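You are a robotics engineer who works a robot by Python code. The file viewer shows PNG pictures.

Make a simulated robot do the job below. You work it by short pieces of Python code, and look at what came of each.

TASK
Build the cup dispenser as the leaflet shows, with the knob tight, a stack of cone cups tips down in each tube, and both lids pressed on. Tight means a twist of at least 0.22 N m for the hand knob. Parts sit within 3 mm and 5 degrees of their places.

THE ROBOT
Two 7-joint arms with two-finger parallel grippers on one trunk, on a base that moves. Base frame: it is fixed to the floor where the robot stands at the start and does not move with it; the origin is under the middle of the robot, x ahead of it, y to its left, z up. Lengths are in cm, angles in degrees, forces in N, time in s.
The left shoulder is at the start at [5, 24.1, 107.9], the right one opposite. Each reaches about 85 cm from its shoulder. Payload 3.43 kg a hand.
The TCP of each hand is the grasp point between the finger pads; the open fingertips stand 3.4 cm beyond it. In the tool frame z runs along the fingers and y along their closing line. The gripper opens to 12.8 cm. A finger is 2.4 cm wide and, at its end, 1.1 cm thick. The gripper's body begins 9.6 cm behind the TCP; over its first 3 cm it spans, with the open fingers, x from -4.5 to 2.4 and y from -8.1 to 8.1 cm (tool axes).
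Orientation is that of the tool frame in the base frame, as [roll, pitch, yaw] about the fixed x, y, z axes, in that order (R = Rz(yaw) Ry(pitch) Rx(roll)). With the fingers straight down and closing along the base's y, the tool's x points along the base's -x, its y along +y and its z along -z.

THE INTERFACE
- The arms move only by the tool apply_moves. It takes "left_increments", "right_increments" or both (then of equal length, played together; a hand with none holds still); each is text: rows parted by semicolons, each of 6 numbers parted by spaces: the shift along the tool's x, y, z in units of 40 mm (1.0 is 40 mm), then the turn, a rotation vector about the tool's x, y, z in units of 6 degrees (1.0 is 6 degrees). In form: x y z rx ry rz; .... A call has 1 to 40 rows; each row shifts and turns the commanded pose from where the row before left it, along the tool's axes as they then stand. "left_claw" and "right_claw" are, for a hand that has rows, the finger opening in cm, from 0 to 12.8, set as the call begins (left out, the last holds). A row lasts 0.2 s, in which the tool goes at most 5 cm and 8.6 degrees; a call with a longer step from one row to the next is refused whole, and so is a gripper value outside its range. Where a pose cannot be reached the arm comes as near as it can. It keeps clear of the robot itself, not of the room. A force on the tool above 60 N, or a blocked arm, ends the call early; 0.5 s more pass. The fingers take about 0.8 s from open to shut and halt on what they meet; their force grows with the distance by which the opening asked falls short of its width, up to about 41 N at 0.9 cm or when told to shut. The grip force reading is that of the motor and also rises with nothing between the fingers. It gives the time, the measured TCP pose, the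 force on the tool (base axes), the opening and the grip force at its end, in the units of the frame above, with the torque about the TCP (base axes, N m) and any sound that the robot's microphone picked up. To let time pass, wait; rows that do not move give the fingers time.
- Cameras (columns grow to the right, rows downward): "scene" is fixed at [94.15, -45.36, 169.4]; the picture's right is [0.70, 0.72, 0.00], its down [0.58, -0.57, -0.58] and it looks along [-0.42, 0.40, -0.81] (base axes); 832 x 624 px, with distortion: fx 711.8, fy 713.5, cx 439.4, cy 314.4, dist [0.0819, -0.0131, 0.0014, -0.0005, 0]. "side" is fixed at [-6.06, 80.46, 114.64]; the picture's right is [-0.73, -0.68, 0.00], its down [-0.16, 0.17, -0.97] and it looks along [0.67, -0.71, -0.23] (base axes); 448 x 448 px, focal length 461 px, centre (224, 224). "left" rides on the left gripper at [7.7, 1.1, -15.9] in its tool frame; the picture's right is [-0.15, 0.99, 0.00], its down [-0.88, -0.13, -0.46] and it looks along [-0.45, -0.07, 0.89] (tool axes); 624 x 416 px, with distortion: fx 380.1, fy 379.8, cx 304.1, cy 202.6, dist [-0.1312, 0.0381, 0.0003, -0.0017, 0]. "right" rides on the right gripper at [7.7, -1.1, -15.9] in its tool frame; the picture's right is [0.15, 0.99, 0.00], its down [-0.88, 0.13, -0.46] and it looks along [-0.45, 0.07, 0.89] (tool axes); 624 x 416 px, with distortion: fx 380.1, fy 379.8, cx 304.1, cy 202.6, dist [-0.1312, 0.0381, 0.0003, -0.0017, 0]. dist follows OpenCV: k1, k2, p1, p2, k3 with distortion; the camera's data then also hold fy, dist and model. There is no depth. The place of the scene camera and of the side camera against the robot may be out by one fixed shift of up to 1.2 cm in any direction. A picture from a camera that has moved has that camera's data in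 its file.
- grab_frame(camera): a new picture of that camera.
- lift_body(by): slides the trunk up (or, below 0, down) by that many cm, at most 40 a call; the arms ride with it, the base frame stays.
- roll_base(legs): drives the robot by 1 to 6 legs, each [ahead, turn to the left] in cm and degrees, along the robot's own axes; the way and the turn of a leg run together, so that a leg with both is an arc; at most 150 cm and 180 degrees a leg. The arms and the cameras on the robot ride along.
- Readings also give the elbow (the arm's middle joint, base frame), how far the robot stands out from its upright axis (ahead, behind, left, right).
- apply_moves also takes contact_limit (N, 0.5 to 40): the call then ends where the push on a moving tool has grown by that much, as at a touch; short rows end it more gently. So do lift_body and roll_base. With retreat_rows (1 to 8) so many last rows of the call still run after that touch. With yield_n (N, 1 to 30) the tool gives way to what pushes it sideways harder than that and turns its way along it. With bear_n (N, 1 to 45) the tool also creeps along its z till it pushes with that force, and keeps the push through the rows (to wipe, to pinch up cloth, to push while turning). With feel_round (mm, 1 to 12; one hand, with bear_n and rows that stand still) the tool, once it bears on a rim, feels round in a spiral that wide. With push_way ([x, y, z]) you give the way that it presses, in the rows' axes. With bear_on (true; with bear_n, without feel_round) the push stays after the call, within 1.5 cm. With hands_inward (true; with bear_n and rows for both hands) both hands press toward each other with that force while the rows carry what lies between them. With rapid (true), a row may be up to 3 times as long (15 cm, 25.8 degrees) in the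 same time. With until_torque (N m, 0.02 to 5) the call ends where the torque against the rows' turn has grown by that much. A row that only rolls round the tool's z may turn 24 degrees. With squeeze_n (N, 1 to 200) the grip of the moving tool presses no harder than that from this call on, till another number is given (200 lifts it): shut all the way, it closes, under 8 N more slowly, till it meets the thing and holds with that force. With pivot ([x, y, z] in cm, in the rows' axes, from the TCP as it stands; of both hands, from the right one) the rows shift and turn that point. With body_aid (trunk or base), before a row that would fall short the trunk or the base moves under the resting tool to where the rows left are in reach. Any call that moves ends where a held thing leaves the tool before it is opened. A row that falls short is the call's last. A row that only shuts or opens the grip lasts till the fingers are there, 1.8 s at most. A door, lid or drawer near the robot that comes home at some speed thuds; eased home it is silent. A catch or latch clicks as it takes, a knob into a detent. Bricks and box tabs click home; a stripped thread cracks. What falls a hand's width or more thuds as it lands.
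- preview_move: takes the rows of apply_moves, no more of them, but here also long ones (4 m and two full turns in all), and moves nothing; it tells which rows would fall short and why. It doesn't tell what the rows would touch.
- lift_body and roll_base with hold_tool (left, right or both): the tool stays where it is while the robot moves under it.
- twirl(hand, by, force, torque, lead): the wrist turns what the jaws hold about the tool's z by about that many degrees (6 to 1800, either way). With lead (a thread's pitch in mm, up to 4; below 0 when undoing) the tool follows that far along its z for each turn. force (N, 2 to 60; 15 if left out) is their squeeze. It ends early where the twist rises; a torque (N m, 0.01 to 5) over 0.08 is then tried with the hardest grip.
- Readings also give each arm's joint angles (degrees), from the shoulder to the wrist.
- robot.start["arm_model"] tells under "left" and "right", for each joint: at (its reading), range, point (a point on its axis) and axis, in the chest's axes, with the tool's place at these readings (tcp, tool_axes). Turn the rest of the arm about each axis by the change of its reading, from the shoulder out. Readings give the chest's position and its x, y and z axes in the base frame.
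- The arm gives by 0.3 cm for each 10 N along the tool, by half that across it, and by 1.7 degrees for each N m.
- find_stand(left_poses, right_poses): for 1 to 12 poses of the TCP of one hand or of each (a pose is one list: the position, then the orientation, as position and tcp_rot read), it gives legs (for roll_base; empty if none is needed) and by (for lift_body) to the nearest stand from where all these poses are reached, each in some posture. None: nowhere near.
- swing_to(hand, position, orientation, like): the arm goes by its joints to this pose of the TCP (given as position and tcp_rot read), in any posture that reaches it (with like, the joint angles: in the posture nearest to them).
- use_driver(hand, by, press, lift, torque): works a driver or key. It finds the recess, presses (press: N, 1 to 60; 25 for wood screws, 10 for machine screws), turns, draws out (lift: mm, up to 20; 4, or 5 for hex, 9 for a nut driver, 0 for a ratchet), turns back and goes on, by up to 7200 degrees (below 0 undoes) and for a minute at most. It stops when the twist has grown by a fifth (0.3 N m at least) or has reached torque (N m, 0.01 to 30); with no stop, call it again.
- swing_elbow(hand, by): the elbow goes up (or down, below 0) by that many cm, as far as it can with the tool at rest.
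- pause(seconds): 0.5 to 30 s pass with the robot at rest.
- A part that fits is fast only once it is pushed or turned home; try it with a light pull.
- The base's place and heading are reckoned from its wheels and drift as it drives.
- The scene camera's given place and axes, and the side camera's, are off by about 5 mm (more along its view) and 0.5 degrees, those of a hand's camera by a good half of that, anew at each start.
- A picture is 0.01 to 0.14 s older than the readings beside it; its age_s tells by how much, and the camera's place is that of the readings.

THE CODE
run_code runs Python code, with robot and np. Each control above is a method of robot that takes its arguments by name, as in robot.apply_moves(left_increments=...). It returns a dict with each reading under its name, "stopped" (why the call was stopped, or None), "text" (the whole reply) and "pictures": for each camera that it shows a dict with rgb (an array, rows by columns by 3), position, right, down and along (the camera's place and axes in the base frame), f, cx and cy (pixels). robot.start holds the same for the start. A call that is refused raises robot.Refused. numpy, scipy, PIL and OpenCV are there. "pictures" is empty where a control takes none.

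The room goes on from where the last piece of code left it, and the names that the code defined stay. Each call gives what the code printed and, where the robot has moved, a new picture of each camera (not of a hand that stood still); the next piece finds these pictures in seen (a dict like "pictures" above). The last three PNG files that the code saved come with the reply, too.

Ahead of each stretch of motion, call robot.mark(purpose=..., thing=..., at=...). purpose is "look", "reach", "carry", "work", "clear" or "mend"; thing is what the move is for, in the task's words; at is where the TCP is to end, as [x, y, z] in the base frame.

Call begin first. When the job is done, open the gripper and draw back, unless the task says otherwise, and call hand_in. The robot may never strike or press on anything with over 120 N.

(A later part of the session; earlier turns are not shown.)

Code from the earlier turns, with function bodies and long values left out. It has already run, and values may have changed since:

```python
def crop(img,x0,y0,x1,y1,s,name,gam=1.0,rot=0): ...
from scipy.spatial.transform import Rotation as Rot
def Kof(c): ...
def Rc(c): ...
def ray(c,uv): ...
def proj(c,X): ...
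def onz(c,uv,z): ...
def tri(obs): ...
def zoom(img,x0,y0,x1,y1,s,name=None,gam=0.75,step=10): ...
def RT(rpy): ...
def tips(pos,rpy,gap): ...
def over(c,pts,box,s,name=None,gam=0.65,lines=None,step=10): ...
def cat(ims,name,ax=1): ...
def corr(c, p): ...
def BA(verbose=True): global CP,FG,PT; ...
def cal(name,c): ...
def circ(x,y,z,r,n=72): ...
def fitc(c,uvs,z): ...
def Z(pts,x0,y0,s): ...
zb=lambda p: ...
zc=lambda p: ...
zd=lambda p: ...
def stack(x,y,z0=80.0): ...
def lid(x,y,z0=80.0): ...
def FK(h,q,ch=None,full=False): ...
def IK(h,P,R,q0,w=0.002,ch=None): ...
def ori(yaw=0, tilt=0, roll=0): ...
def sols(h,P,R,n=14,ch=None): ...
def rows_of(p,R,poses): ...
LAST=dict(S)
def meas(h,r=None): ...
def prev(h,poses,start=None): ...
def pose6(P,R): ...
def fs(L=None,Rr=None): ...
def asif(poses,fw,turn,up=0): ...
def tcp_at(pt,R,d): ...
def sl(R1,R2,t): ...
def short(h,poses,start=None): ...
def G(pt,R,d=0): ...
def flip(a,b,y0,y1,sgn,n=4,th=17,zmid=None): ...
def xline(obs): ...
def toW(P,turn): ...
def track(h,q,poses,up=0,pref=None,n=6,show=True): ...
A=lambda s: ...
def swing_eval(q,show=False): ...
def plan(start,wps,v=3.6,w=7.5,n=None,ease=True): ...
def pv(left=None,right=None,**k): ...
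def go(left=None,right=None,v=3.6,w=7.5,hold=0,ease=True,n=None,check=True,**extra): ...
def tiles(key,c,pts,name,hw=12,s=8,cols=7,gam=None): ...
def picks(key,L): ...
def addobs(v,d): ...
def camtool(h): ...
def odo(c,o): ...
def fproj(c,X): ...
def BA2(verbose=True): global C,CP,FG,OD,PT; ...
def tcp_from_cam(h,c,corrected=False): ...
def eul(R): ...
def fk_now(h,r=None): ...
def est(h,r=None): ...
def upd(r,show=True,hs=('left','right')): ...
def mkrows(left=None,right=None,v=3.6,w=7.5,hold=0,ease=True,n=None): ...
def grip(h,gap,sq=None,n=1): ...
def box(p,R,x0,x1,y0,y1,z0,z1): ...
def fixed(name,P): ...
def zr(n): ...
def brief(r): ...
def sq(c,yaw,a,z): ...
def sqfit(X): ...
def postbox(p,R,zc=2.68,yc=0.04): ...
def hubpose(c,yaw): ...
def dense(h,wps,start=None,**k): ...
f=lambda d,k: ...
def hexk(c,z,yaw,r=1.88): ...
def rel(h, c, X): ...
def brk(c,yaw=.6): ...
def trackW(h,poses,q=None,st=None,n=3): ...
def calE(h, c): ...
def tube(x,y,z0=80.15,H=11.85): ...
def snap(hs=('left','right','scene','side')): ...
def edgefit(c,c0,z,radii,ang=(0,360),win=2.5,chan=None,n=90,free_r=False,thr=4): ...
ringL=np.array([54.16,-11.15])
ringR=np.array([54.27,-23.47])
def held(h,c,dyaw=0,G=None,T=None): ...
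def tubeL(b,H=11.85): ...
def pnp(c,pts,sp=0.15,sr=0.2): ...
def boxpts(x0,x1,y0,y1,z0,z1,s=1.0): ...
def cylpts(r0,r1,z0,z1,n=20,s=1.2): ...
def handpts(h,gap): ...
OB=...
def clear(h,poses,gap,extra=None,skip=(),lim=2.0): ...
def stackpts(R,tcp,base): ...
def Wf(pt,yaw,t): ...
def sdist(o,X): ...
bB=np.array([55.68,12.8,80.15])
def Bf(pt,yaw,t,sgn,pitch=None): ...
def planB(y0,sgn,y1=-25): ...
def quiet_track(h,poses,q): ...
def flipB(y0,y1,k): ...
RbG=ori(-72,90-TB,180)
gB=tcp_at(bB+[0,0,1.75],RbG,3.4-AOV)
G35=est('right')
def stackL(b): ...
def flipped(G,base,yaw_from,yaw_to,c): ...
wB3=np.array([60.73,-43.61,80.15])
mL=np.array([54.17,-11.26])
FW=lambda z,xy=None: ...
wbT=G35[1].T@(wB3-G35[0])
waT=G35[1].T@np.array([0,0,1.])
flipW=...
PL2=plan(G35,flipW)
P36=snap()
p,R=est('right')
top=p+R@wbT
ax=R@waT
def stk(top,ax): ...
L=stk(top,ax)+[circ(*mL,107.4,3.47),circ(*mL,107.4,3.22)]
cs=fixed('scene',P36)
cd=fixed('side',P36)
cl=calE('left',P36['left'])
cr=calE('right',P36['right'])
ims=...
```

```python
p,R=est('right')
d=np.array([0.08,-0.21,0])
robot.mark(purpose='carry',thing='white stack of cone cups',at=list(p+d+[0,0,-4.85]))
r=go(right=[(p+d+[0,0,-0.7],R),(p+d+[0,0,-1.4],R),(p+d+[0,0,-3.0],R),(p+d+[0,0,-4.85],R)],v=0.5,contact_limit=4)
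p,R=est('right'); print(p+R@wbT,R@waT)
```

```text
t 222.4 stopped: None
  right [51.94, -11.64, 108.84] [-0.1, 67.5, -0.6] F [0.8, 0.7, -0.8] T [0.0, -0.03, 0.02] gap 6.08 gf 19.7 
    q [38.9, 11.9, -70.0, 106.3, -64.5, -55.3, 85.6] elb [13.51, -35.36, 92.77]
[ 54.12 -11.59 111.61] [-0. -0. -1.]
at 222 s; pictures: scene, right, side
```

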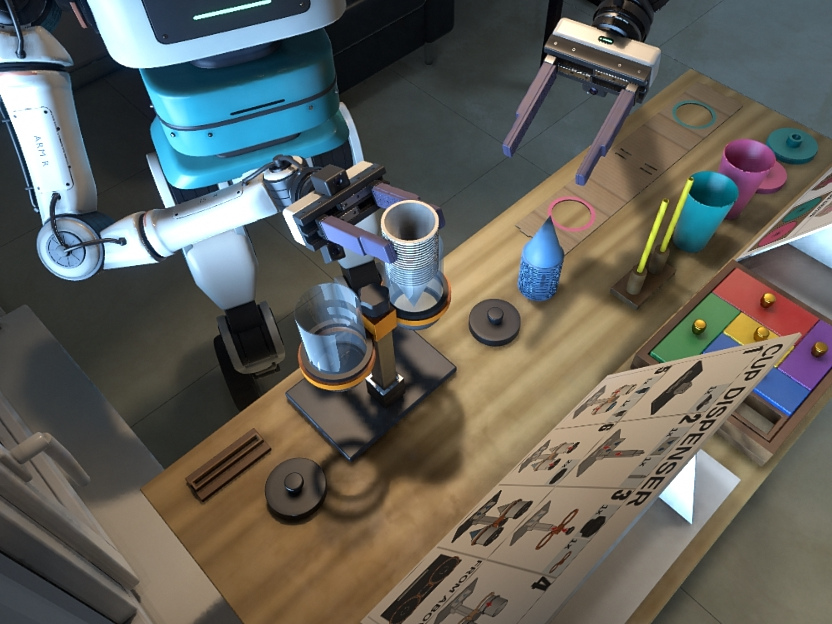

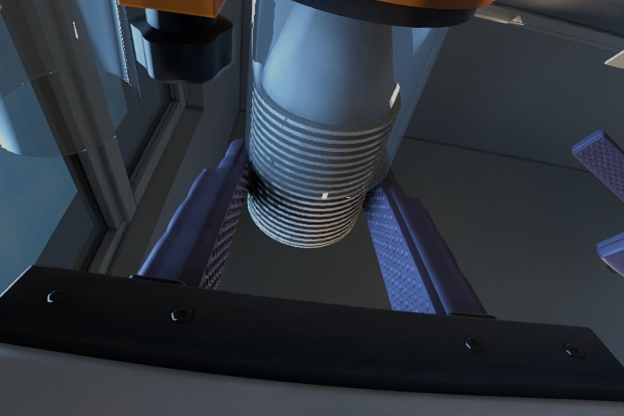

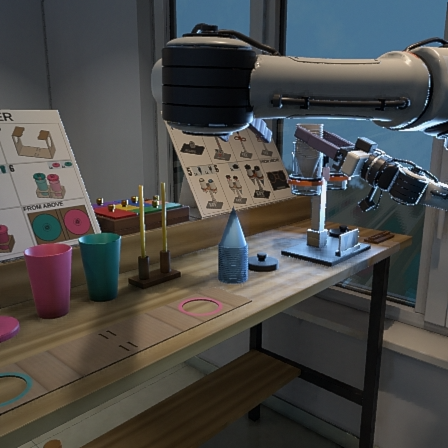

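```python
p,R=est('right')
robot.mark(purpose='clear',thing='white stack of cone cups',at=list(p))
r=robot.apply_moves(right_increments=zr(4),right_claw=8.4); upd(r,True,['right']); print(r['text'][-600:])
```

```text
t 223.8 stopped: None
  right [51.94, -11.63, 108.84] [-0.1, 67.5, -0.6] F [0.3, -0.5, -0.6] T [0.03, 0.01, -0.04] gap 8.37 gf 0.0 
    q [38.9, 11.9, -70.0, 106.3, -64.5, -55.3, 85.7] elb [13.51, -35.36, 92.77]
.84]
right_tcp_rot: [-0.1, 67.5, -0.6]
right_wrist_force: [0.3, -0.5, -0.6]
right_mean force: [0.03, 0.04, 0.11]
right_ft_torque: [0.03, 0.01, -0.04]
right_finger_gap: 8.37
right_gripper_force: 0.0
right_joint angles: [38.9, 11.9, -70.0, 106.3, -64.5, -55.3, 85.7]
right_elbow: [13.51, -35.36, 92.77]
right joints allow a turn about the tool's z of: [100.0, -320.0]
trunk travel left (down, up): [-33.5, 6.6]
robot x, y, heading: [0.13, 0.1, -20.2]
stands out: [57.9, 28.0, 60.7, 34.5]
chest position: [-0.0, -0.01, 116.54]
chest axes: [[0.9396, -0.3423, 0.0], [0.3423, 0.9396, 0.0], [0.0, 0.0, 1.0]]
at 224 s; pictures: scene, right, side
```

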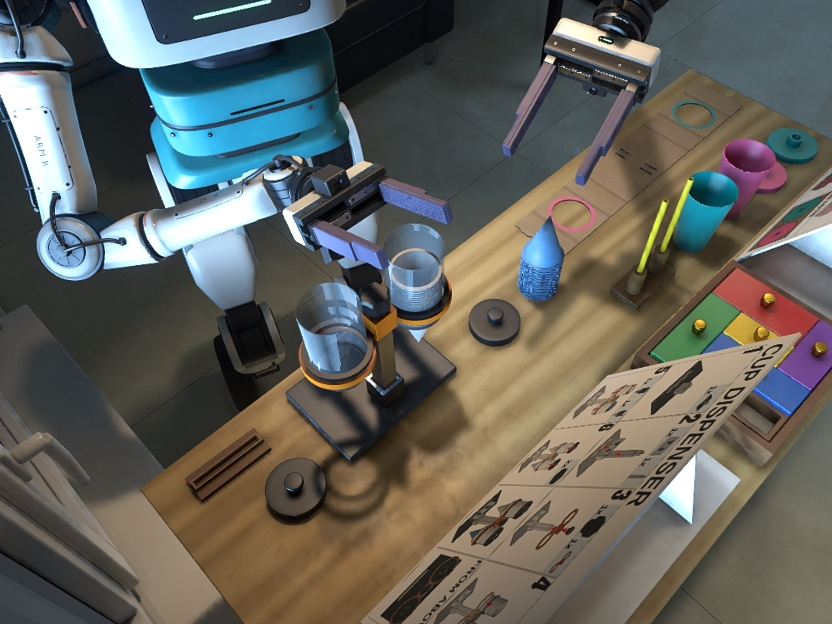

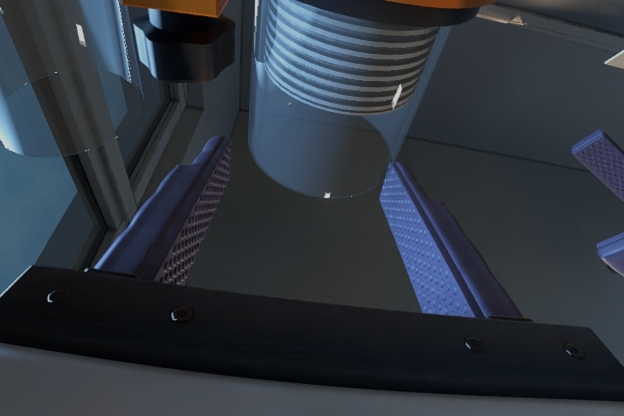

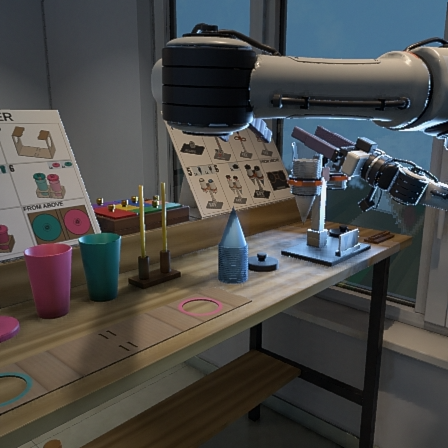

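```python
print([k for k in r.keys() if 'sound' in k.lower()], r['text'][:300])
print({k:(np.array(v).shape if not callable(v) else v) for k,v in OB.items()})
```

```text
[] time_s: 223.8
left_position: [56.01, 10.21, 110.33]
left_tcp_rot: [-180.0, -69.0, -75.2]
left_wrist_force: [0.7, 1.1, 0.1]
left_mean force: [-0.15, -0.1, -0.15]
left_ft_torque: [0.01, 0.01, -0.01]
left_finger_gap: 8.39
left_gripper_force: 0.1
left_joint angles: [74.1, 88.4, -69.3, 108.1, -36.7, 43.3
{'table': (7,), 'shelf': (7,), 'window': (7,), 'handle': (7,), 'plate': (7,), 'card': (7,), 'holder': (7,), 'holderrail': (7,), 'post': (7,), 'ringR': (6,), 'ringL': (6,), 'tubeR': (6,), 'tubeL': (6,), 'lidR': (6,), 'lidRk': (6,), 'lidL': (6,), 'lidLk': (6,), 'white': (3,), 'blue': (3,), 'straw1': (6,), 'straw2': (6,), 'sstand': (7,), 'teal': (6,), 'pink': (6,), 'leaflet': (1,)}
at 224 s; pictures: none, as the robot has not moved
```

```python
print(OB['lidR'],OB['lidRk'],OB['tubeR'],OB['white'],OB['blue'])
lR=np.array([56.22,-34.4])
def lidG(xy,yaw,tilt,roll=0,z0=81.75,back=0.0):
    # lower corner of the finger's end at height z0, 'back' cm before the knob's axis
    R=ori(yaw,tilt,roll); u=np.array([np.cos(np.radians(yaw)),np.sin(np.radians(yaw)),0])
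    low=R[:,0]*(1 if R[2,0]<0 else -1)
    corner=np.r_[xy,z0]-u*back
    return (corner-1.2*low-3.4*R[:,2],R)
st=est('right')
for yaw,tilt in [(45,30),(45,22),(35,25),(30,20),(55,25),(45,15)]:
    G=lidG(lR,yaw,tilt,back=0.55)
    hv=(G[0]+[-1.0,-2,20],G[1])
    wps=[(st[0]+[-6.5,-0.5,2.0],ori(0,108,0)),((43.5,-23,112),ori(12,78,0)),((48,-35,109),ori(yaw-8,tilt+14,0)),hv]
    print(yaw,tilt,G[0].round(1),dense('right',wps+[(G[0]+[0,0,8],G[1]),G]))
    PL=plan(st,wps+[(G[0]+[0,0,8],G[1]),G]);clear('right',PL,4.5,skip=('white',));trackW('right',PL,n=100)
```

```text
('c', 56.22, -34.4, 3.87, 80, 81.6) ('c', 56.22, -34.4, 1.15, 80, 83.05) ('c', np.float64(54.27), np.float64(-23.47), 3.52, 95.5, 107.4) ('s', 60.76, -43.53) ('s', 55.68, 12.8)
45 30 [ 55.4 -35.3  85.3] 22 rows: every row is in reach
   close: [((0.15, 21), ('fing', 'lidR')), ((0.72, 0), ('fing', 'tubeL')), ((1.1, 21), ('fing', 'lidRk')), ((1.6, 21), ('fing', 'table'))]
   0 q [ 38.  13. -70. 109. -63. -56.  83.] elb [ 13. -36.  93.] wr [ 29. -11. 100.] err 0.0
   21 q [ 66.  27. -64.  58.  84. -68. -42.] elb [ 17. -45. 106.] wr [ 47. -44. 106.] err 0.0
   elbow y range -54.0 -35.8
45 22 [ 55.7 -34.9  85.4] 23 rows: every row is in reach
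   close: [((0.15, 22), ('fing', 'lidR')), ((0.72, 0), ('fing', 'tubeL')), ((1.1, 22), ('fing', 'lidRk')), ((1.6, 22), ('fing', 'table'))]
   0 q [ 38.  13. -70. 109. -63. -56.  83.] elb [ 13. -36.  93.] wr [ 29. -11. 100.] err 0.0
   22 q [ 71.  22. -68.  53.  81. -73. -39.] elb [ 19. -43. 108.] wr [ 49. -41. 107.] err 0.0
   elbow y range -53.9 -35.8
35 25 [ 55.5 -34.9  85.3] 22 rows: every row is in reach
   close: [((0.15, 21), ('fing', 'lidR')), ((0.72, 0), ('fing', 'tubeL')), ((1.1, 21), ('fing', 'lidRk')), ((1.6, 21), ('fing', 'table'))]
   0 q [ 38.  13. -70. 109. -63. -56.  83.] elb [ 13. -36.  93.] wr [ 29. -11. 100.] err 0.0
   21 q [ 68.  26. -67.  62.  77. -69. -25.] elb [ 18. -45. 107.] wr [ 47. -41. 107.] err 0.0
   elbow y range -53.8 -35.8
30 20 [ 55.7 -34.7  85.4] 23 rows: every row is in reach
   close: [((0.15, 22), ('fing', 'lidR')), ((0.71, 0), ('fing', 'tubeL')), ((1.1, 22), ('fing', 'lidRk')), ((1.34, 20), ('body', 'ringR')), ((1.6, 22), ('fing', 'table'))]
   0 q [ 38.  13. -70. 109. -63. -56.  84.] elb [ 13. -36.  93.] wr [ 29. -11. 100.] err 0.0
   22 q [ 70.  23. -69.  59.  74. -73. -18.] elb [ 19. -44. 107.] wr [ 49. -39. 108.] err 0.0
   elbow y range -53.6 -35.8
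55 25 [ 55.7 -35.1  85.3] 24 rows: every row is in reach
   close: [((0.15, 23), ('fing', 'lidR')), ((0.71, 0), ('fing', 'tubeL')), ((1.1, 23), ('fing', 'lidRk')), ((1.6, 23), ('fing', 'table'))]
   0 q [ 38.  13. -70. 109. -63. -56.  84.] elb [ 13. -36.  93.] wr [ 29. -11. 100.] err 0.0
   23 q [ 71.  20. -66.  46.  86. -75. -56.] elb [ 20. -43. 108.] wr [ 50. -43. 107.] err 0.0
   elbow y range -54.0 -35.8
45 15 [ 56.  -34.6  85.3] 24 rows: every row is in reach
   close: [((0.15, 23), ('fing', 'lidR')), ((0.72, 0), ('fing', 'tubeL')), ((1.1, 22), ('fing', 'lidRk')), ((1.6, 23), ('fing', 'table'))]
   0 q [ 38.  13. -70. 109. -63. -56.  83.] elb [ 13. -36.  93.] wr [ 29. -11. 100.] err 0.0
   23 q [ 75.  16. -71.  46.  79. -78. -39.] elb [ 22. -41. 109.] wr [ 52. -39. 108.] err 0.0
   elbow y range -53.7 -35.8
at 224 s; pictures: scene, side
```

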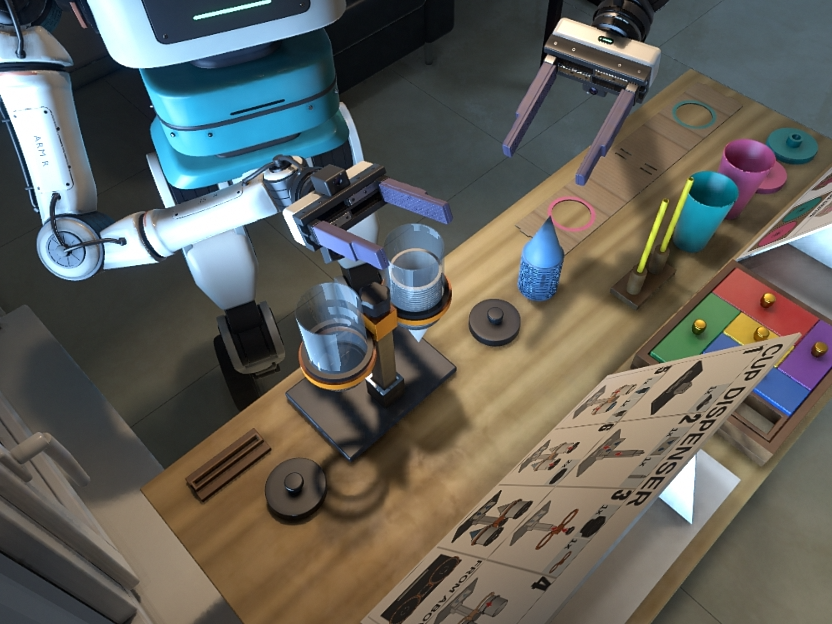

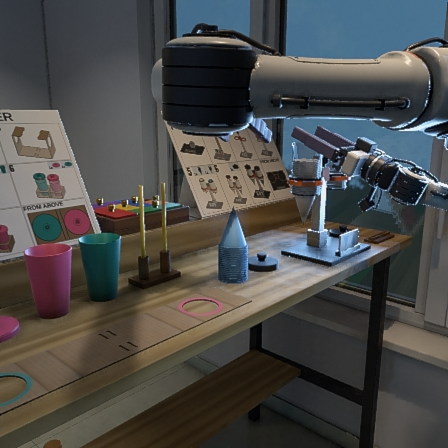

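```python
G=lidG(lR,45,18,back=0.35)
hv=(G[0]+[-0.5,-2,20],G[1])
V={
'a':[(st[0]+[0,0,4.5],ori(0,100,0)),((56,-15,116),ori(10,65,0)),((58,-27,114),ori(30,35,0)),((56.5,-35,112),ori(42,22,0)),hv],
'b':[(st[0]+[0,0,4.5],ori(-3,100,0)),((57,-18,115),ori(0,65,0)),((58,-30,114),ori(15,35,0)),((56.5,-36,112),ori(35,22,0)),hv],
'c':[(st[0]+[0,0,4.5],ori(-3,100,0)),((57,-20,114),ori(-12,70,0)),((58,-33,113),ori(-10,40,0)),((56.5,-37,110),ori(20,22,0)),hv],
}
for k,wps in V.items():
    print(k,dense('right',wps+[(G[0]+[0,0,8],G[1]),G]))
    PL=plan(st,wps+[(G[0]+[0,0,8],G[1]),G]);clear('right',PL,4.5,skip=('white',));trackW('right',PL,n=3)
```

```text
a 24 rows: every row is in reach
   close: [((0.15, 23), ('fing', 'lidR')), ((0.95, 0), ('fing', 'tubeL')), ((1.1, 23), ('fing', 'lidRk')), ((1.6, 23), ('fing', 'table'))]
   0 q [ 40.  12. -69. 109. -58. -57.  80.] elb [ 14. -36.  94.] wr [ 30. -11. 102.] err 0.0
   3 q [ 53.  10. -61. 118. -16. -73.  56.] elb [ 19. -36.  99.] wr [ 29. -12. 114.] err 0.0
   6 q [ 66.   9. -49. 110.  21. -81.  41.] elb [ 22. -38. 105.] wr [ 33. -17. 124.] err 0.0
   9 q [ 75.  11. -41.  91.  49. -87.  19.] elb [ 23. -39. 110.] wr [ 40. -25. 130.] err 0.0
   12 q [ 85.  12. -39.  63.  65. -97. -12.] elb [ 23. -40. 115.] wr [ 47. -35. 134.] err 0.0
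   15 q [  91.   12.  -45.   41.   67. -104.  -39.] elb [ 23. -40. 118.] wr [ 50. -41. 132.] err 0.0
   18 q [ 79.  15. -47.  51.  66. -97. -38.] elb [ 22. -41. 112.] wr [ 51. -41. 122.] err 0.0
   21 q [ 69.  15. -50.  51.  63. -87. -40.] elb [ 21. -40. 107.] wr [ 51. -40. 111.] err 0.0
   23 q [ 66.  14. -50.  49.  63. -83. -42.] elb [ 21. -40. 105.] wr [ 51. -40. 108.] err 0.0
   elbow y range -41.0 -35.6
b 24 rows: every row is in reach
   close: [((0.15, 23), ('fing', 'lidR')), ((0.98, 0), ('fing', 'tubeL')), ((1.1, 23), ('fing', 'lidRk')), ((1.6, 23), ('fing', 'table'))]
   0 q [ 40.  11. -69. 109. -58. -57.  80.] elb [ 14. -35.  93.] wr [ 30. -11. 102.] err 0.0
   3 q [ 51.   6. -60. 117. -21. -76.  54.] elb [ 19. -34.  98.] wr [ 29. -11. 114.] err 0.0
   6 q [ 62.   5. -46. 106.  13. -86.  39.] elb [ 22. -35. 103.] wr [ 35. -17. 124.] err 0.0
   9 q [ 72.   8. -35.  89.  38. -96.  21.] elb [ 23. -38. 109.] wr [ 41. -26. 131.] err 0.0
   12 q [  84.   11.  -33.   62.   53. -102.   -7.] elb [ 24. -39. 115.] wr [ 47. -36. 134.] err 0.0
   15 q [  89.   11.  -37.   43.   59. -106.  -36.] elb [ 24. -39. 118.] wr [ 50. -41. 132.] err 0.0
   18 q [  77.   13.  -40.   50.   59. -101.  -40.] elb [ 23. -40. 111.] wr [ 51. -41. 122.] err 0.0
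   21 q [ 67.  13. -42.  51.  57. -90. -41.] elb [ 21. -39. 106.] wr [ 51. -40. 111.] err 0.0
   23 q [ 64.  12. -43.  49.  56. -86. -43.] elb [ 21. -39. 104.] wr [ 51. -40. 108.] err 0.0
   elbow y range -40.1 -34.3
c 26 rows: every row is in reach
   close: [((0.15, 25), ('fing', 'lidR')), ((1.04, 0), ('fing', 'tubeL')), ((1.1, 25), ('fing', 'lidRk')), ((1.6, 25), ('fing', 'table'))]
   0 q [ 40.  11. -69. 109. -58. -57.  79.] elb [ 14. -35.  94.] wr [ 30. -11. 102.] err 0.0
   3 q [ 50.   5. -61. 115. -25. -78.  55.] elb [ 19. -33.  97.] wr [ 30. -10. 113.] err 0.0
   6 q [ 60.   2. -46. 105.  -0. -91.  42.] elb [ 22. -34. 102.] wr [ 35. -16. 122.] err 0.0
   9 q [  69.    6.  -32.   89.   23. -101.   27.] elb [ 23. -37. 107.] wr [ 41. -27. 129.] err 0.0
   12 q [  78.    9.  -27.   67.   37. -106.    7.] elb [ 24. -38. 112.] wr [ 46. -36. 132.] err 0.0
   15 q [  83.   10.  -29.   53.   47. -107.  -17.] elb [ 24. -39. 115.] wr [ 48. -40. 132.] err 0.0
   18 q [  84.   10.  -32.   45.   53. -108.  -41.] elb [ 24. -39. 115.] wr [ 50. -42. 129.] err 0.0
   21 q [  71.   11.  -35.   52.   52. -100.  -41.] elb [ 23. -39. 108.] wr [ 51. -40. 119.] err 0.0
   24 q [ 63.  11. -37.  49.  51. -90. -44.] elb [ 21. -38. 104.] wr [ 51. -40. 109.] err 0.0
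   25 q [ 62.  10. -37.  49.  50. -88. -45.] elb [ 21. -38. 104.] wr [ 51. -40. 108.] err 0.0
   elbow y range -39.2 -33.0
at 224 s; pictures: scene, side
```

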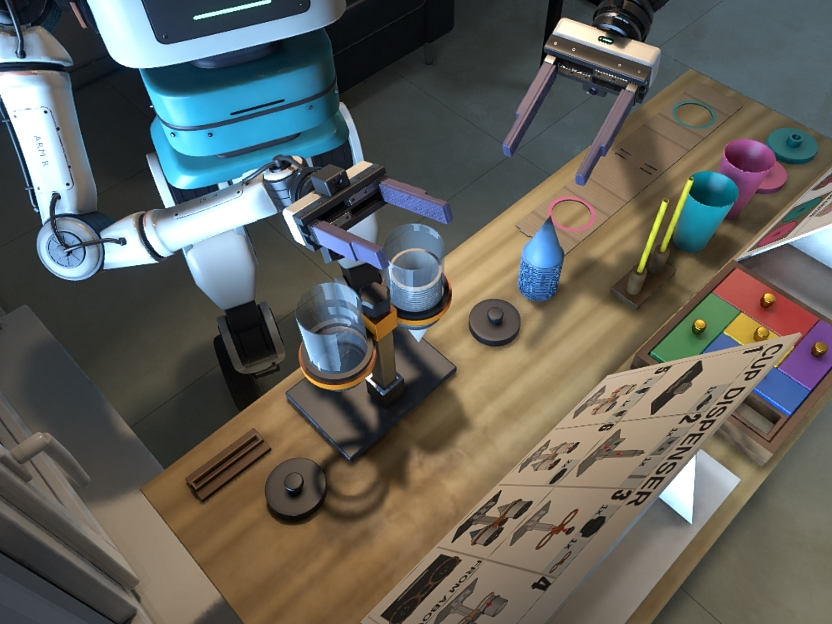

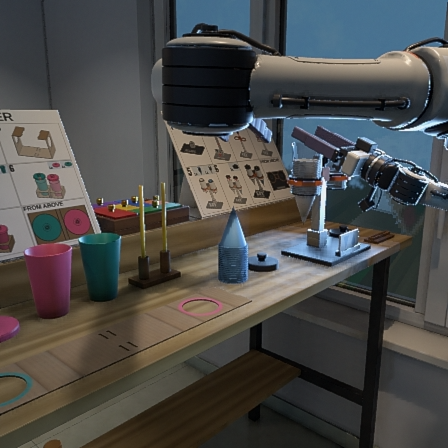

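```python
GR=lidG(lR,45,18,back=0.35); hvR=(GR[0]+[-0.3,-1.5,19],GR[1])
st=est('right')
wR=[(st[0]+[0,0,4.5],ori(0,100,0)),((56,-15,115.5),ori(10,65,0)),((57.5,-27,114),ori(30,36,0)),((56.5,-35,111),ori(42,22,0)),hvR]
print(gB,bB)
wL=[(gB+[0,0,14],RbG),(gB+[0,0,3.5],RbG)]
clear('right',plan(st,wR),8.4,skip=('white',),lim=3);clear('left',plan(est('left'),wL),8.4,skip=('white',),lim=3)
robot.mark(purpose='reach',thing='blue stack of cone cups (left hand); lid (right hand)',at=list(gB+[0,0,3.5]))
r=go(left=wL,right=wR,right_claw=5.0)
```

```text
[54.98 14.96 82.68] [55.68 12.8  80.15]
   close: [((1.59, 0), ('fing', 'tubeL')), ((1.88, 13), ('fing', 'tubeR'))]
   close: [((1.08, 7), ('fing', 'blue'))]
t 227.9 stopped: None
  left [54.88, 15.02, 86.35] [-178.9, -70.8, -73.0] F [0.3, -0.3, 0.5] T [-0.01, -0.01, 0.01] gap 8.39 gf 0.2 
    q [51.9, 83.0, -90.9, 94.6, 10.7, 37.2, -128.7] elb [27.83, 47.84, 112.91]
  right [55.81, -35.93, 104.26] [-179.9, 18.2, -134.8] F [-0.2, -0.3, -0.7] T [0.01, -0.02, 0.0] gap 5.06 gf 0.0 
    q [84.3, 13.4, -44.2, 46.0, 64.8, -102.1, -39.7] elb [23.01, -40.44, 114.77]
at 228 s; pictures: scene, right, left, side
```

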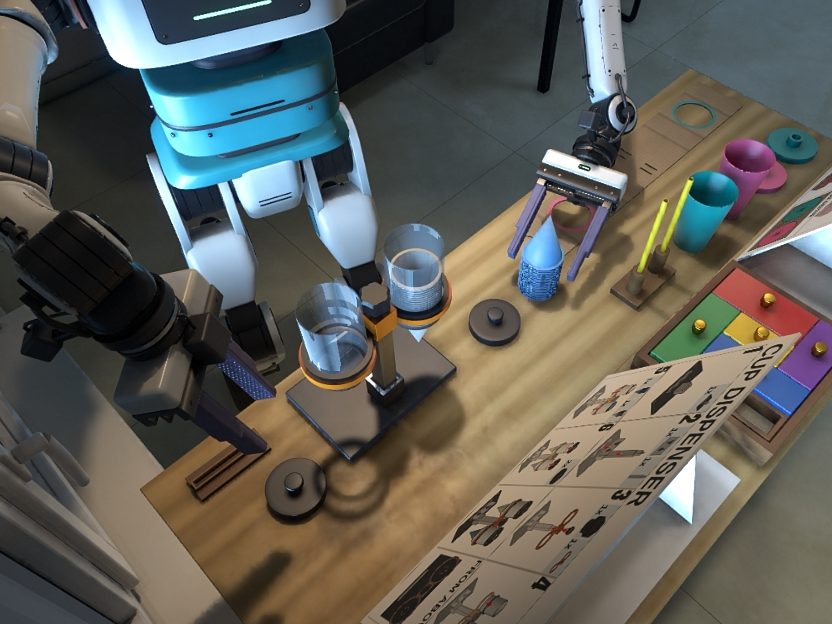

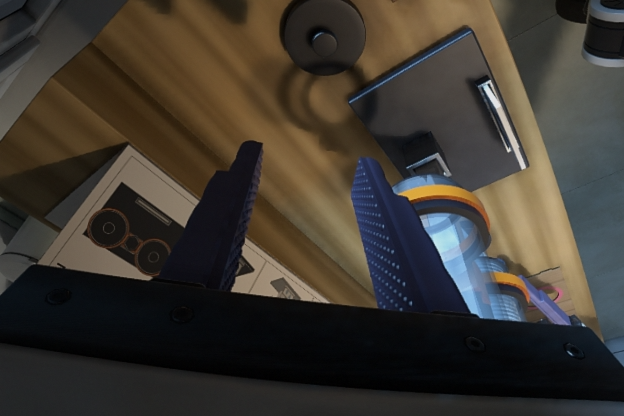

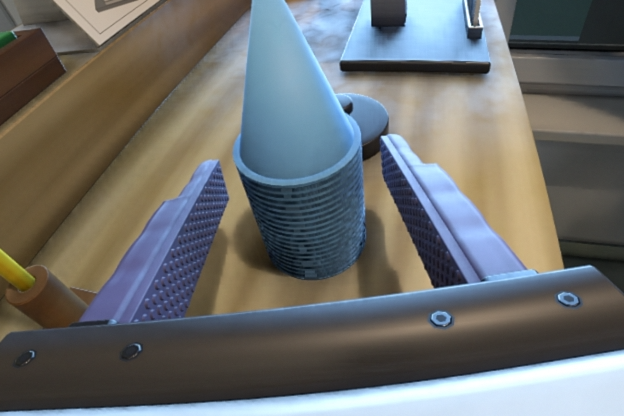

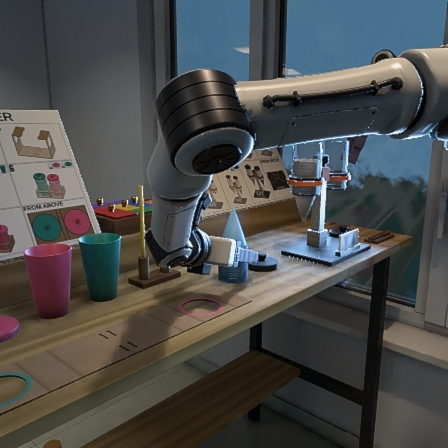

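```python
P37=snap()
cl=calE('left',P37['left']);cs=fixed('scene',P37)
print(edgefit(cl,bB,87.55,[3.1],[(0,200)],win=6,thr=2,free_r=True))
print(edgefit(cl,bB,80.25,[3.1],[(50,170)],win=6,thr=2))
cat([over(cl,None,(210,0,400,300),3,None,0.8,stackL(bB)),over(cs,None,(505,205,580,310),8,None,0.8,stackL(bB))],'a.png')
print(est('left')[0])
```

```text
[55.73 12.64  0.01  0.01 79.  ]
[55.77 12.85  0.    0.05 81.  ]
[54.97 15.14 86.36]
at 228 s; pictures: a.png
```

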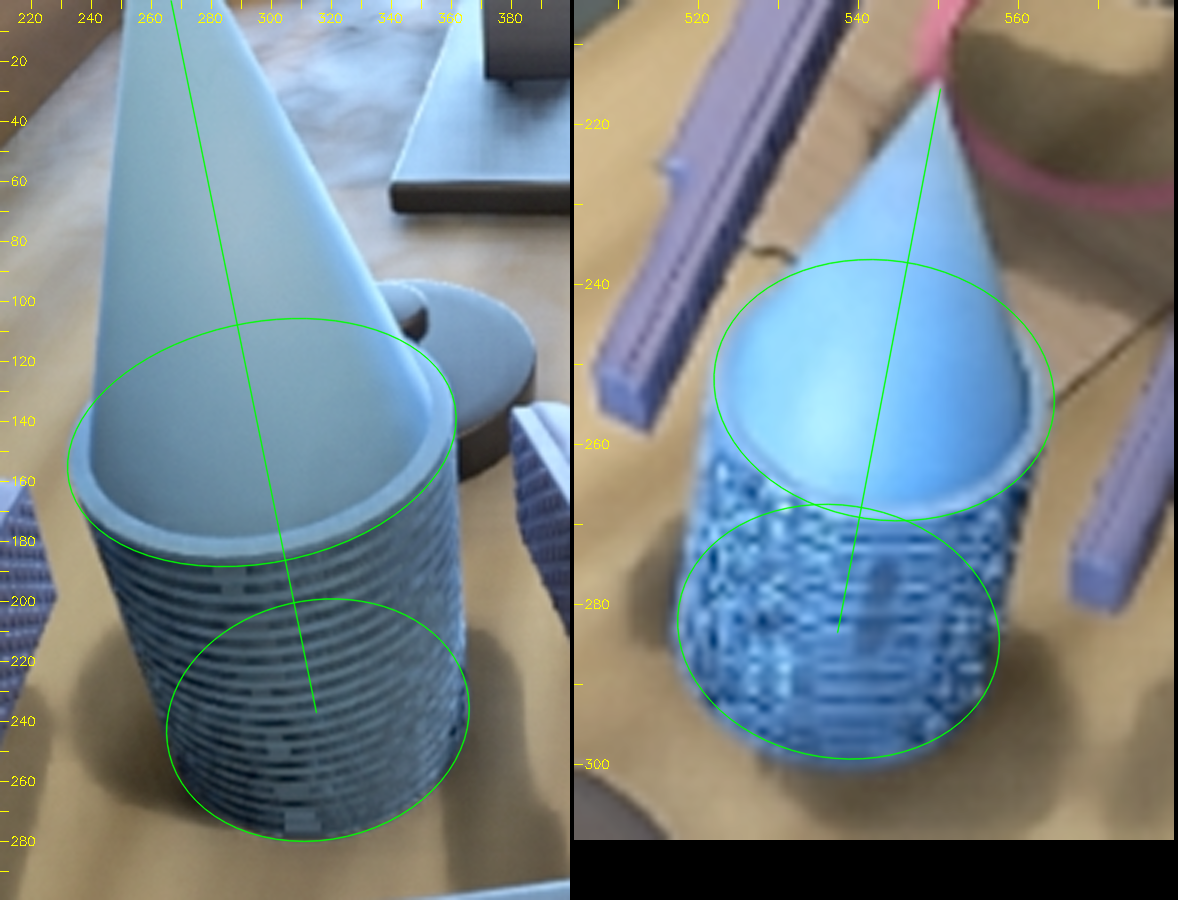

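```python
bB2=np.array([55.74,12.72,80.15]); gB2=tcp_at(bB2+[0,0,1.8],RbG,2.4)
robot.mark(purpose='reach',thing='blue stack of cone cups',at=list(gB2))
r=go(left=[(gB2,RbG)],v=0.6,contact_limit=5)
if r and not r['stopped']:
    r=robot.apply_moves(left_increments=zr(6),left_claw=0,squeeze_n=20);upd(r,True,['left'])
P38=snap();print(est('left')[0],gB2)
```

```text
t 230.0 stopped: None
  left [54.99, 14.78, 82.84] [179.9, -71.0, -71.9] F [0.5, -0.5, 0.1] T [0.01, 0.01, -0.01] gap 8.39 gf 0.0 
    q [50.5, 78.0, -94.3, 88.8, 16.3, 39.4, -135.7] elb [29.43, 47.04, 111.38]
t 232.6 stopped: None
  left [55.08, 14.78, 82.78] [178.4, -71.2, -70.6] F [-0.3, -0.3, 0.5] T [0.03, -0.02, 0.0] gap 6.06 gf 18.5 
    q [50.3, 77.9, -94.3, 88.7, 16.6, 39.7, -135.5] elb [29.12, 46.77, 111.11]
[55.05 14.87 82.78] [55.04 14.88 82.73]
at 233 s; pictures: scene, left, side
```

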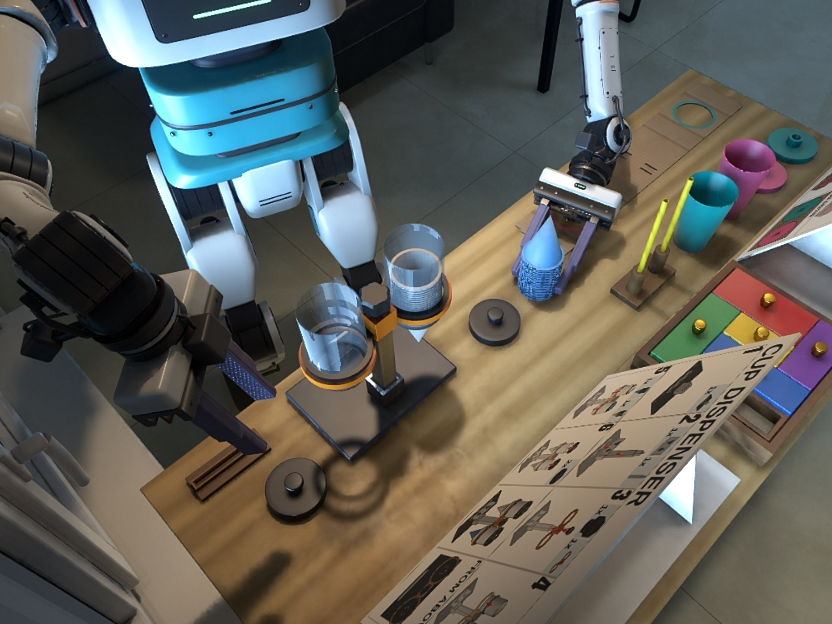

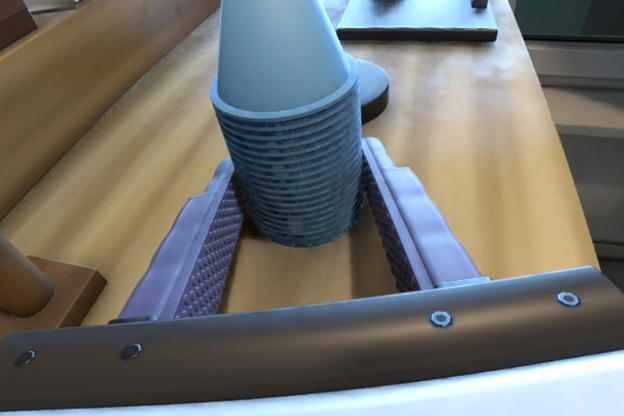

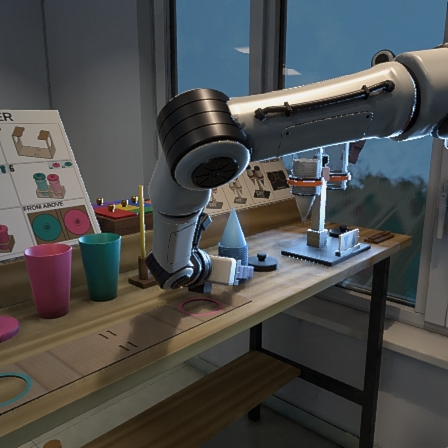

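```python
cl=calE('left',P38['left']);cs=fixed('scene',P38)
e1=edgefit(cl,bB2,87.55,[3.1],[(0,200)],win=8,thr=2,free_r=True);print(e1)
print(edgefit(cl,bB2,80.25,[3.1],[(60,160)],win=6,thr=2))
mRm=edgefit(cs,ringR,107.4,[3.47],[(50,215)],win=3,thr=2);mLm=edgefit(cs,ringL,107.4,[3.47],[(50,215)],win=3,thr=2);print(mRm,mLm)
G38=est('left');bB3=np.r_[e1[:2]+[0,0.05],80.15]
bbT=G38[1].T@(bB3-G38[0]);baT=G38[1].T@np.array([0,0,1.]);print(bbT,baT)
mR=mRm[:2]
FB=lambda z,xy=None:flipped(G38,bB3,-72,-28,(*(mR if xy is None else xy),z))
wB=flipB(-72,-28,0)[:4]+[FB(124.0),FB(116.4)]
print(dense('left',wB+[FB(111.4)]))
PL=plan(G38,wB+[FB(111.4)]);print(len(PL))
clear('left',PL,6.1,extra=stackpts(G38[1],G38[0],bB3),skip=('white','blue'),lim=4);trackW('left',PL,n=4)
# distance to the right hand
pr,Rr=est('right');HR=np.concatenate(list(handpts('right',5).values()))@Rr.T+pr
from scipy.spatial import cKDTree
T=cKDTree(HR);HLp=np.concatenate(list(handpts('left',8.4).values())+[stackpts(G38[1],G38[0],bB3)])
print([round(T.query(HLp@R.T+p)[0].min(),1) for p,R in PL[-16:]])
for p,R in PL[-16:]: print((p+R@bbT).round(1),(p+R@(bbT+15.4*baT)).round(1))
```

```text
[55.64 12.88 -0.22  0.05 82.  ]
[55.69 12.87  0.    0.02 83.  ]
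[ 54.3  -23.47   0.     0.05  87.  ] [ 54.16 -11.26   0.     0.03  90.  ]
[-1.84  0.02  2.77] [ 0.95  0.01 -0.32]
34 rows: every row is in reach
34
   close: [((-3.5, 30), ('held', 'tubeR')), ((-0.77, 33), ('held', 'ringR')), ((0.21, 33), ('fing', 'tubeR')), ((1.1, 33), ('held', 'post')), ((1.24, 0), ('held', 'table')), ((1.6, 0), ('fing', 'table')), ((1.74, 33), ('body', 'tubeL')), ((2.16, 33), ('fing', 'post')), ((2.37, 33), ('fing', 'tubeL')), ((2.67, 0), ('body', 'table')), ((2.94, 26), ('held', 'tubeL')), ((3.61, 0), ('held', 'lidL')), ((3.77, 33), ('body', 'ringL'))]
   0 q [  52.   80.  -94.   91.   15.   39. -133.] elb [ 29.  47. 112.] wr [48. 36. 92.] err 0.0
   4 q [  62.   92.  -88.  104.    3.   38. -105.] elb [ 25.  50. 116.] wr [ 48.  37. 103.] err 0.0
   8 q [ 64.  92. -86. 103.  19.  47. -89.] elb [ 24.  50. 116.] wr [ 49.  37. 105.] err 0.0
   12 q [ 66.  91. -84. 110.  38.  43. -76.] elb [ 25.  50. 116.] wr [ 48.  33. 107.] err 0.0
   16 q [ 68.  85. -81. 117.  62.  33. -70.] elb [ 28.  48. 115.] wr [ 47.  26. 109.] err 0.0
   20 q [ 71.  73. -78. 125. 113.  30. -95.] elb [ 33.  45. 113.] wr [ 44.  17. 112.] err 0.0
   24 q [  75.   53.  -79.  128.  147.   52. -106.] elb [ 39.  36. 112.] wr [ 39.   6. 113.] err 0.0
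   28 q [  71.   16.  -76.  112.  149.   79. -103.] elb [ 42.  17. 107.] wr [ 33. -10. 114.] err 0.0
   32 q [ 60.  14. -85. 103. 133.  79. -89.] elb [ 40.  17. 102.] wr [ 33. -12. 102.] err 0.0
   33 q [ 59.  14. -86. 102. 131.  79. -88.] elb [ 40.  17. 101.] wr [ 33. -12. 101.] err 0.0
   elbow y range 15.9 49.9
[np.float64(29.0), np.float64(27.1), np.float64(25.3), np.float64(23.5), np.float64(21.8), np.float64(20.0), np.float64(18.1), np.float64(15.8), np.float64(12.6), np.float64(9.1), np.float64(5.6), np.float64(3.6), np.float64(2.6), np.float64(3.0), np.float64(3.9), np.float64(4.0)]
[ 56.5  -0.1 121.2] [ 67.2   9.8 116.2]
[ 56.6  -1.8 122.1] [ 66.7   7.6 115.3]
[ 56.6  -3.4 122.8] [ 66.    5.4 114.3]
[ 56.6  -5.1 123.5] [ 65.    3.  113.4]
[ 56.4  -6.7 124. ] [ 63.9   0.4 112.6]
[ 56.3  -8.5 124.5] [ 62.5  -2.4 111.9]
[ 56.  -10.5 124.9] [ 61.1  -5.5 111.3]
[ 55.8 -12.9 125.2] [ 59.4  -9.1 110.7]
[ 55.4 -15.8 125.3] [ 57.8 -13.2 110.3]
[ 55.  -19.  125.1] [ 56.3 -17.5 109.8]
[ 54.5 -22.2 124.6] [ 54.8 -21.8 109.2]
[ 54.3 -23.5 122.1] [ 54.3 -23.5 106.7]
[ 54.3 -23.5 118.6] [ 54.3 -23.5 103.2]
[ 54.3 -23.5 115.1] [ 54.3 -23.5  99.7]
[ 54.3 -23.5 112.6] [ 54.3 -23.5  97.2]
[ 54.3 -23.5 111.4] [ 54.3 -23.5  96. ]
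at 233 s; pictures: scene, side
```

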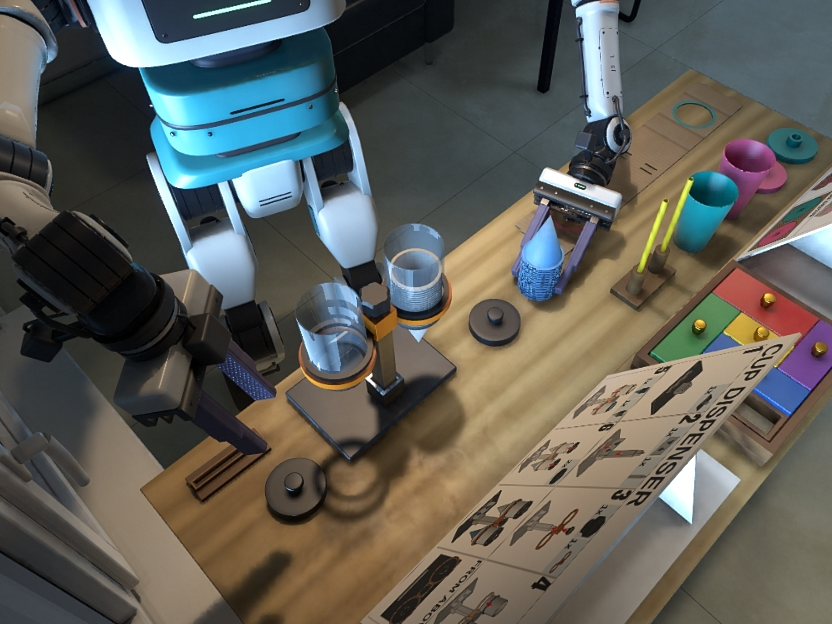

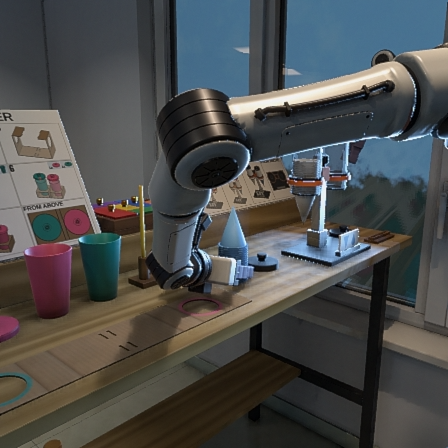

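```python
cr=calE('right',P38['right'])
eR=edgefit(cr,lR,81.55,[3.85],[(0,360)],win=4,thr=2,free_r=True);eK=edgefit(cr,lR,83.0,[1.1],[(0,360)],win=3,thr=2,free_r=True);print(eR,eK)
over(cr,None,(270,0,380,85),9,'a.png',0.6,[circ(*lR,81.55,3.85),circ(*lR,80.15,3.85),circ(*lR,83,1.1)])
bB3=np.array([55.68,12.84,80.15]);bbT=G38[1].T@(bB3-G38[0])
wB=flipB(-72,-28,0)[:4]+[FB(124.2),FB(116.4)]
wR=[(GR[0]+[0,0,10],GR[1]),(GR[0]+[0,0,3.2],GR[1])]
clear('right',plan(est('right'),wR),5,skip=('white',),lim=4)
kw,PL=mkrows(wB,wR)
# let the right hand finish in the first half
PR=plan(est('right'),wR,n=14);PR+=[PR[-1]]*(len(PL['left'])-len(PR));kw['right_increments']=rows_of(*est('right'),PR)
t=robot.preview_move(**kw)['text'];print(t)
if 'every row is in reach' in t and 'short' not in t:
    robot.mark(purpose='carry',thing='blue stack of cone cups',at=list(wB[-1][0]))
    r=robot.apply_moves(**kw);upd(r,True)
    P39=snap();p,R=est('left');print(p+R@bbT,R@baT)
```

```text
[ 56.21 -34.49  -0.03   0.03  75.  ] [ 56.27 -34.52   0.02   0.03  90.  ]
   close: [((2.34, 6), ('fing', 'lidRk')), ((2.82, 6), ('body', 'ringR')), ((2.9, 2), ('fing', 'ringR')), ((3.35, 6), ('fing', 'lidR')), ((3.67, 3), ('fing', 'tubeR')), ((3.75, 6), ('body', 'tubeR'))]
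every row is in reach
t 239.5 stopped: None
  left [52.39, -22.66, 113.36] [-0.9, 71.0, -28.7] F [0.3, -0.2, -0.5] T [-0.01, 0.05, -0.02] gap 6.06 gf 17.7 
    q [62.8, 13.4, -81.5, 106.0, 137.2, 78.7, -95.0] elb [40.27, 16.75, 102.2]
  right [55.9, -34.64, 88.45] [180.0, 18.2, -134.8] F [0.2, -0.6, 0.7] T [-0.01, 0.01, 0.0] gap 5.06 gf 0.0 
    q [67.7, 14.3, -45.8, 51.3, 60.4, -89.0, -40.5] elb [21.24, -39.9, 105.56]
[ 54.24 -23.74 115.98] [ 0.  0. -1.]
at 239 s; pictures: scene, right, left, side, a.png
```

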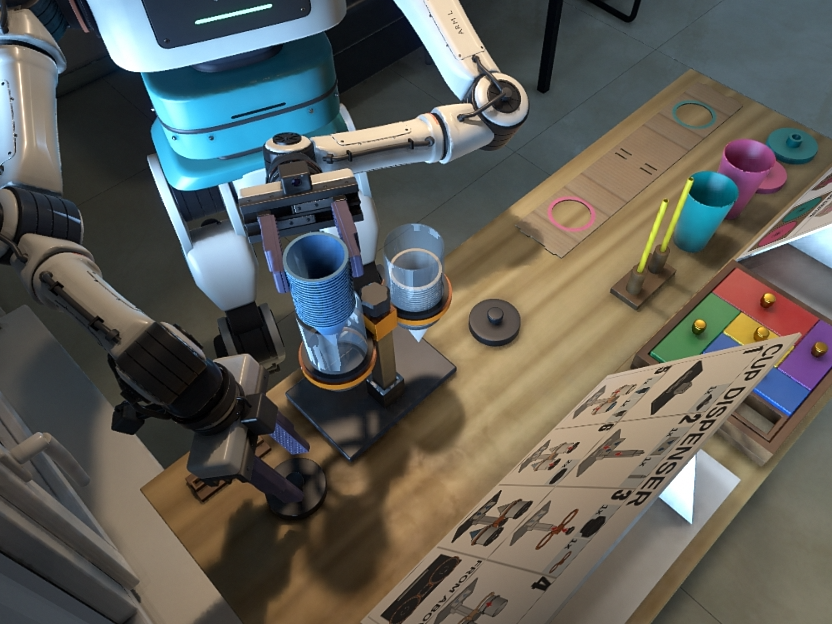

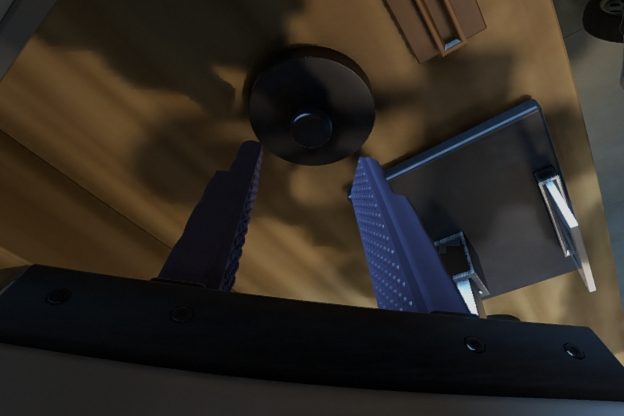

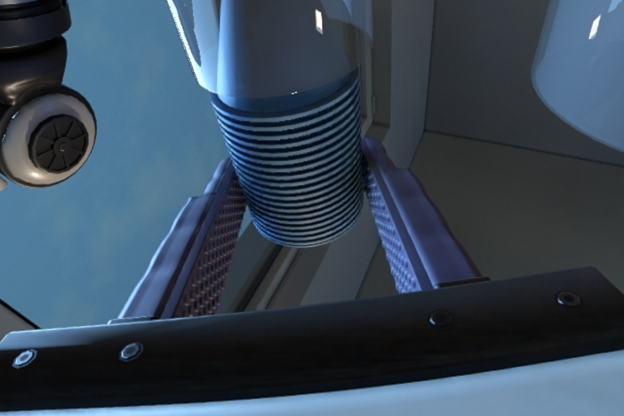

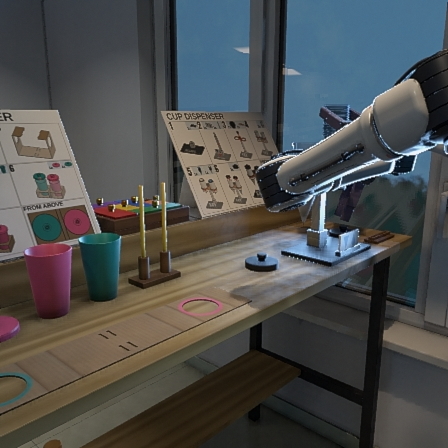

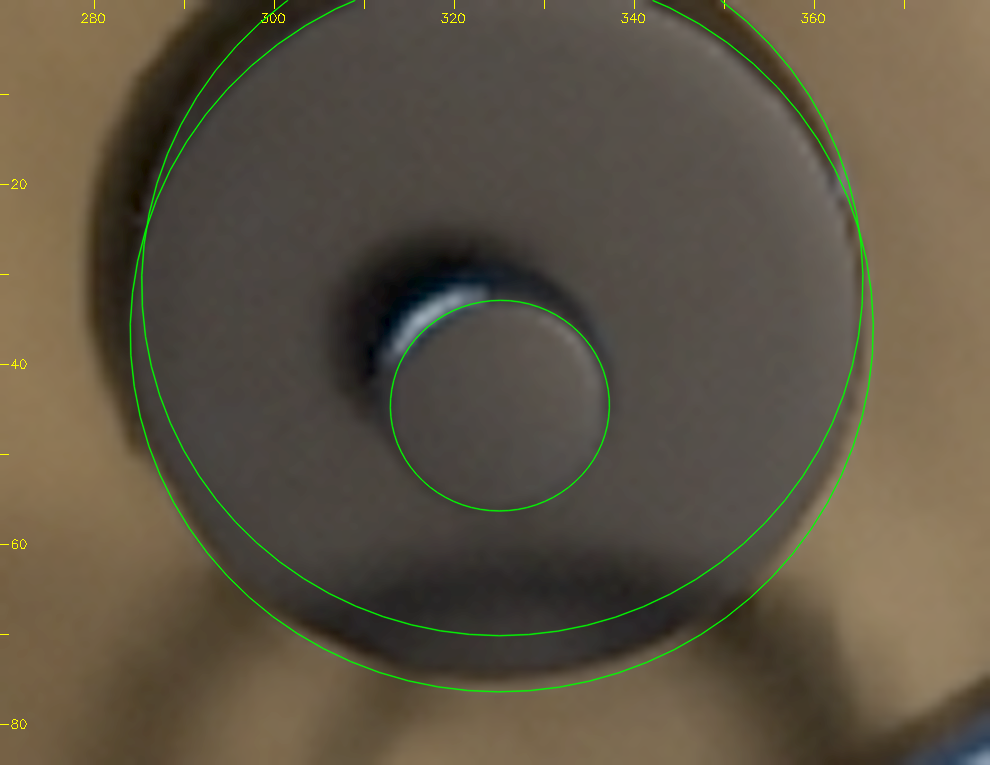

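```python
p,R=est('left'); top=p+R@bbT; ax=R@baT; print(top,ax)
cs=fixed('scene',P39);cl=calE('left',P39['left'])
L=stk(top,ax)+[circ(*mR,107.4,3.47)]
u=proj(cs,np.array([[*mR,110]]))[0].astype(int);b=(u[0]-50,u[1]-70,u[0]+50,u[1]+55)
cat([over(cs,None,b,7,None,0.7,L),over(cs,None,b,7,None,0.7,None)],'a.png')
cat([over(cl,None,(180,0,400,140),5,None,0.6,L),over(cl,None,(180,0,400,140),5,None,0.6,None)],'c.png',0)
print('stack top scene',edgefit(cs,top,top[2],[3.1],[(0,360)],win=3,thr=2,free_r=True))
print(cl['position'])
```

```text
[ 54.24 -23.74 115.98] [ 0.  0. -1.]
stack top scene [ 54.18 -23.6    0.03   0.04  76.  ]
[ 42.12 -16.01 101.19]
at 239 s; pictures: a.png, c.png
```

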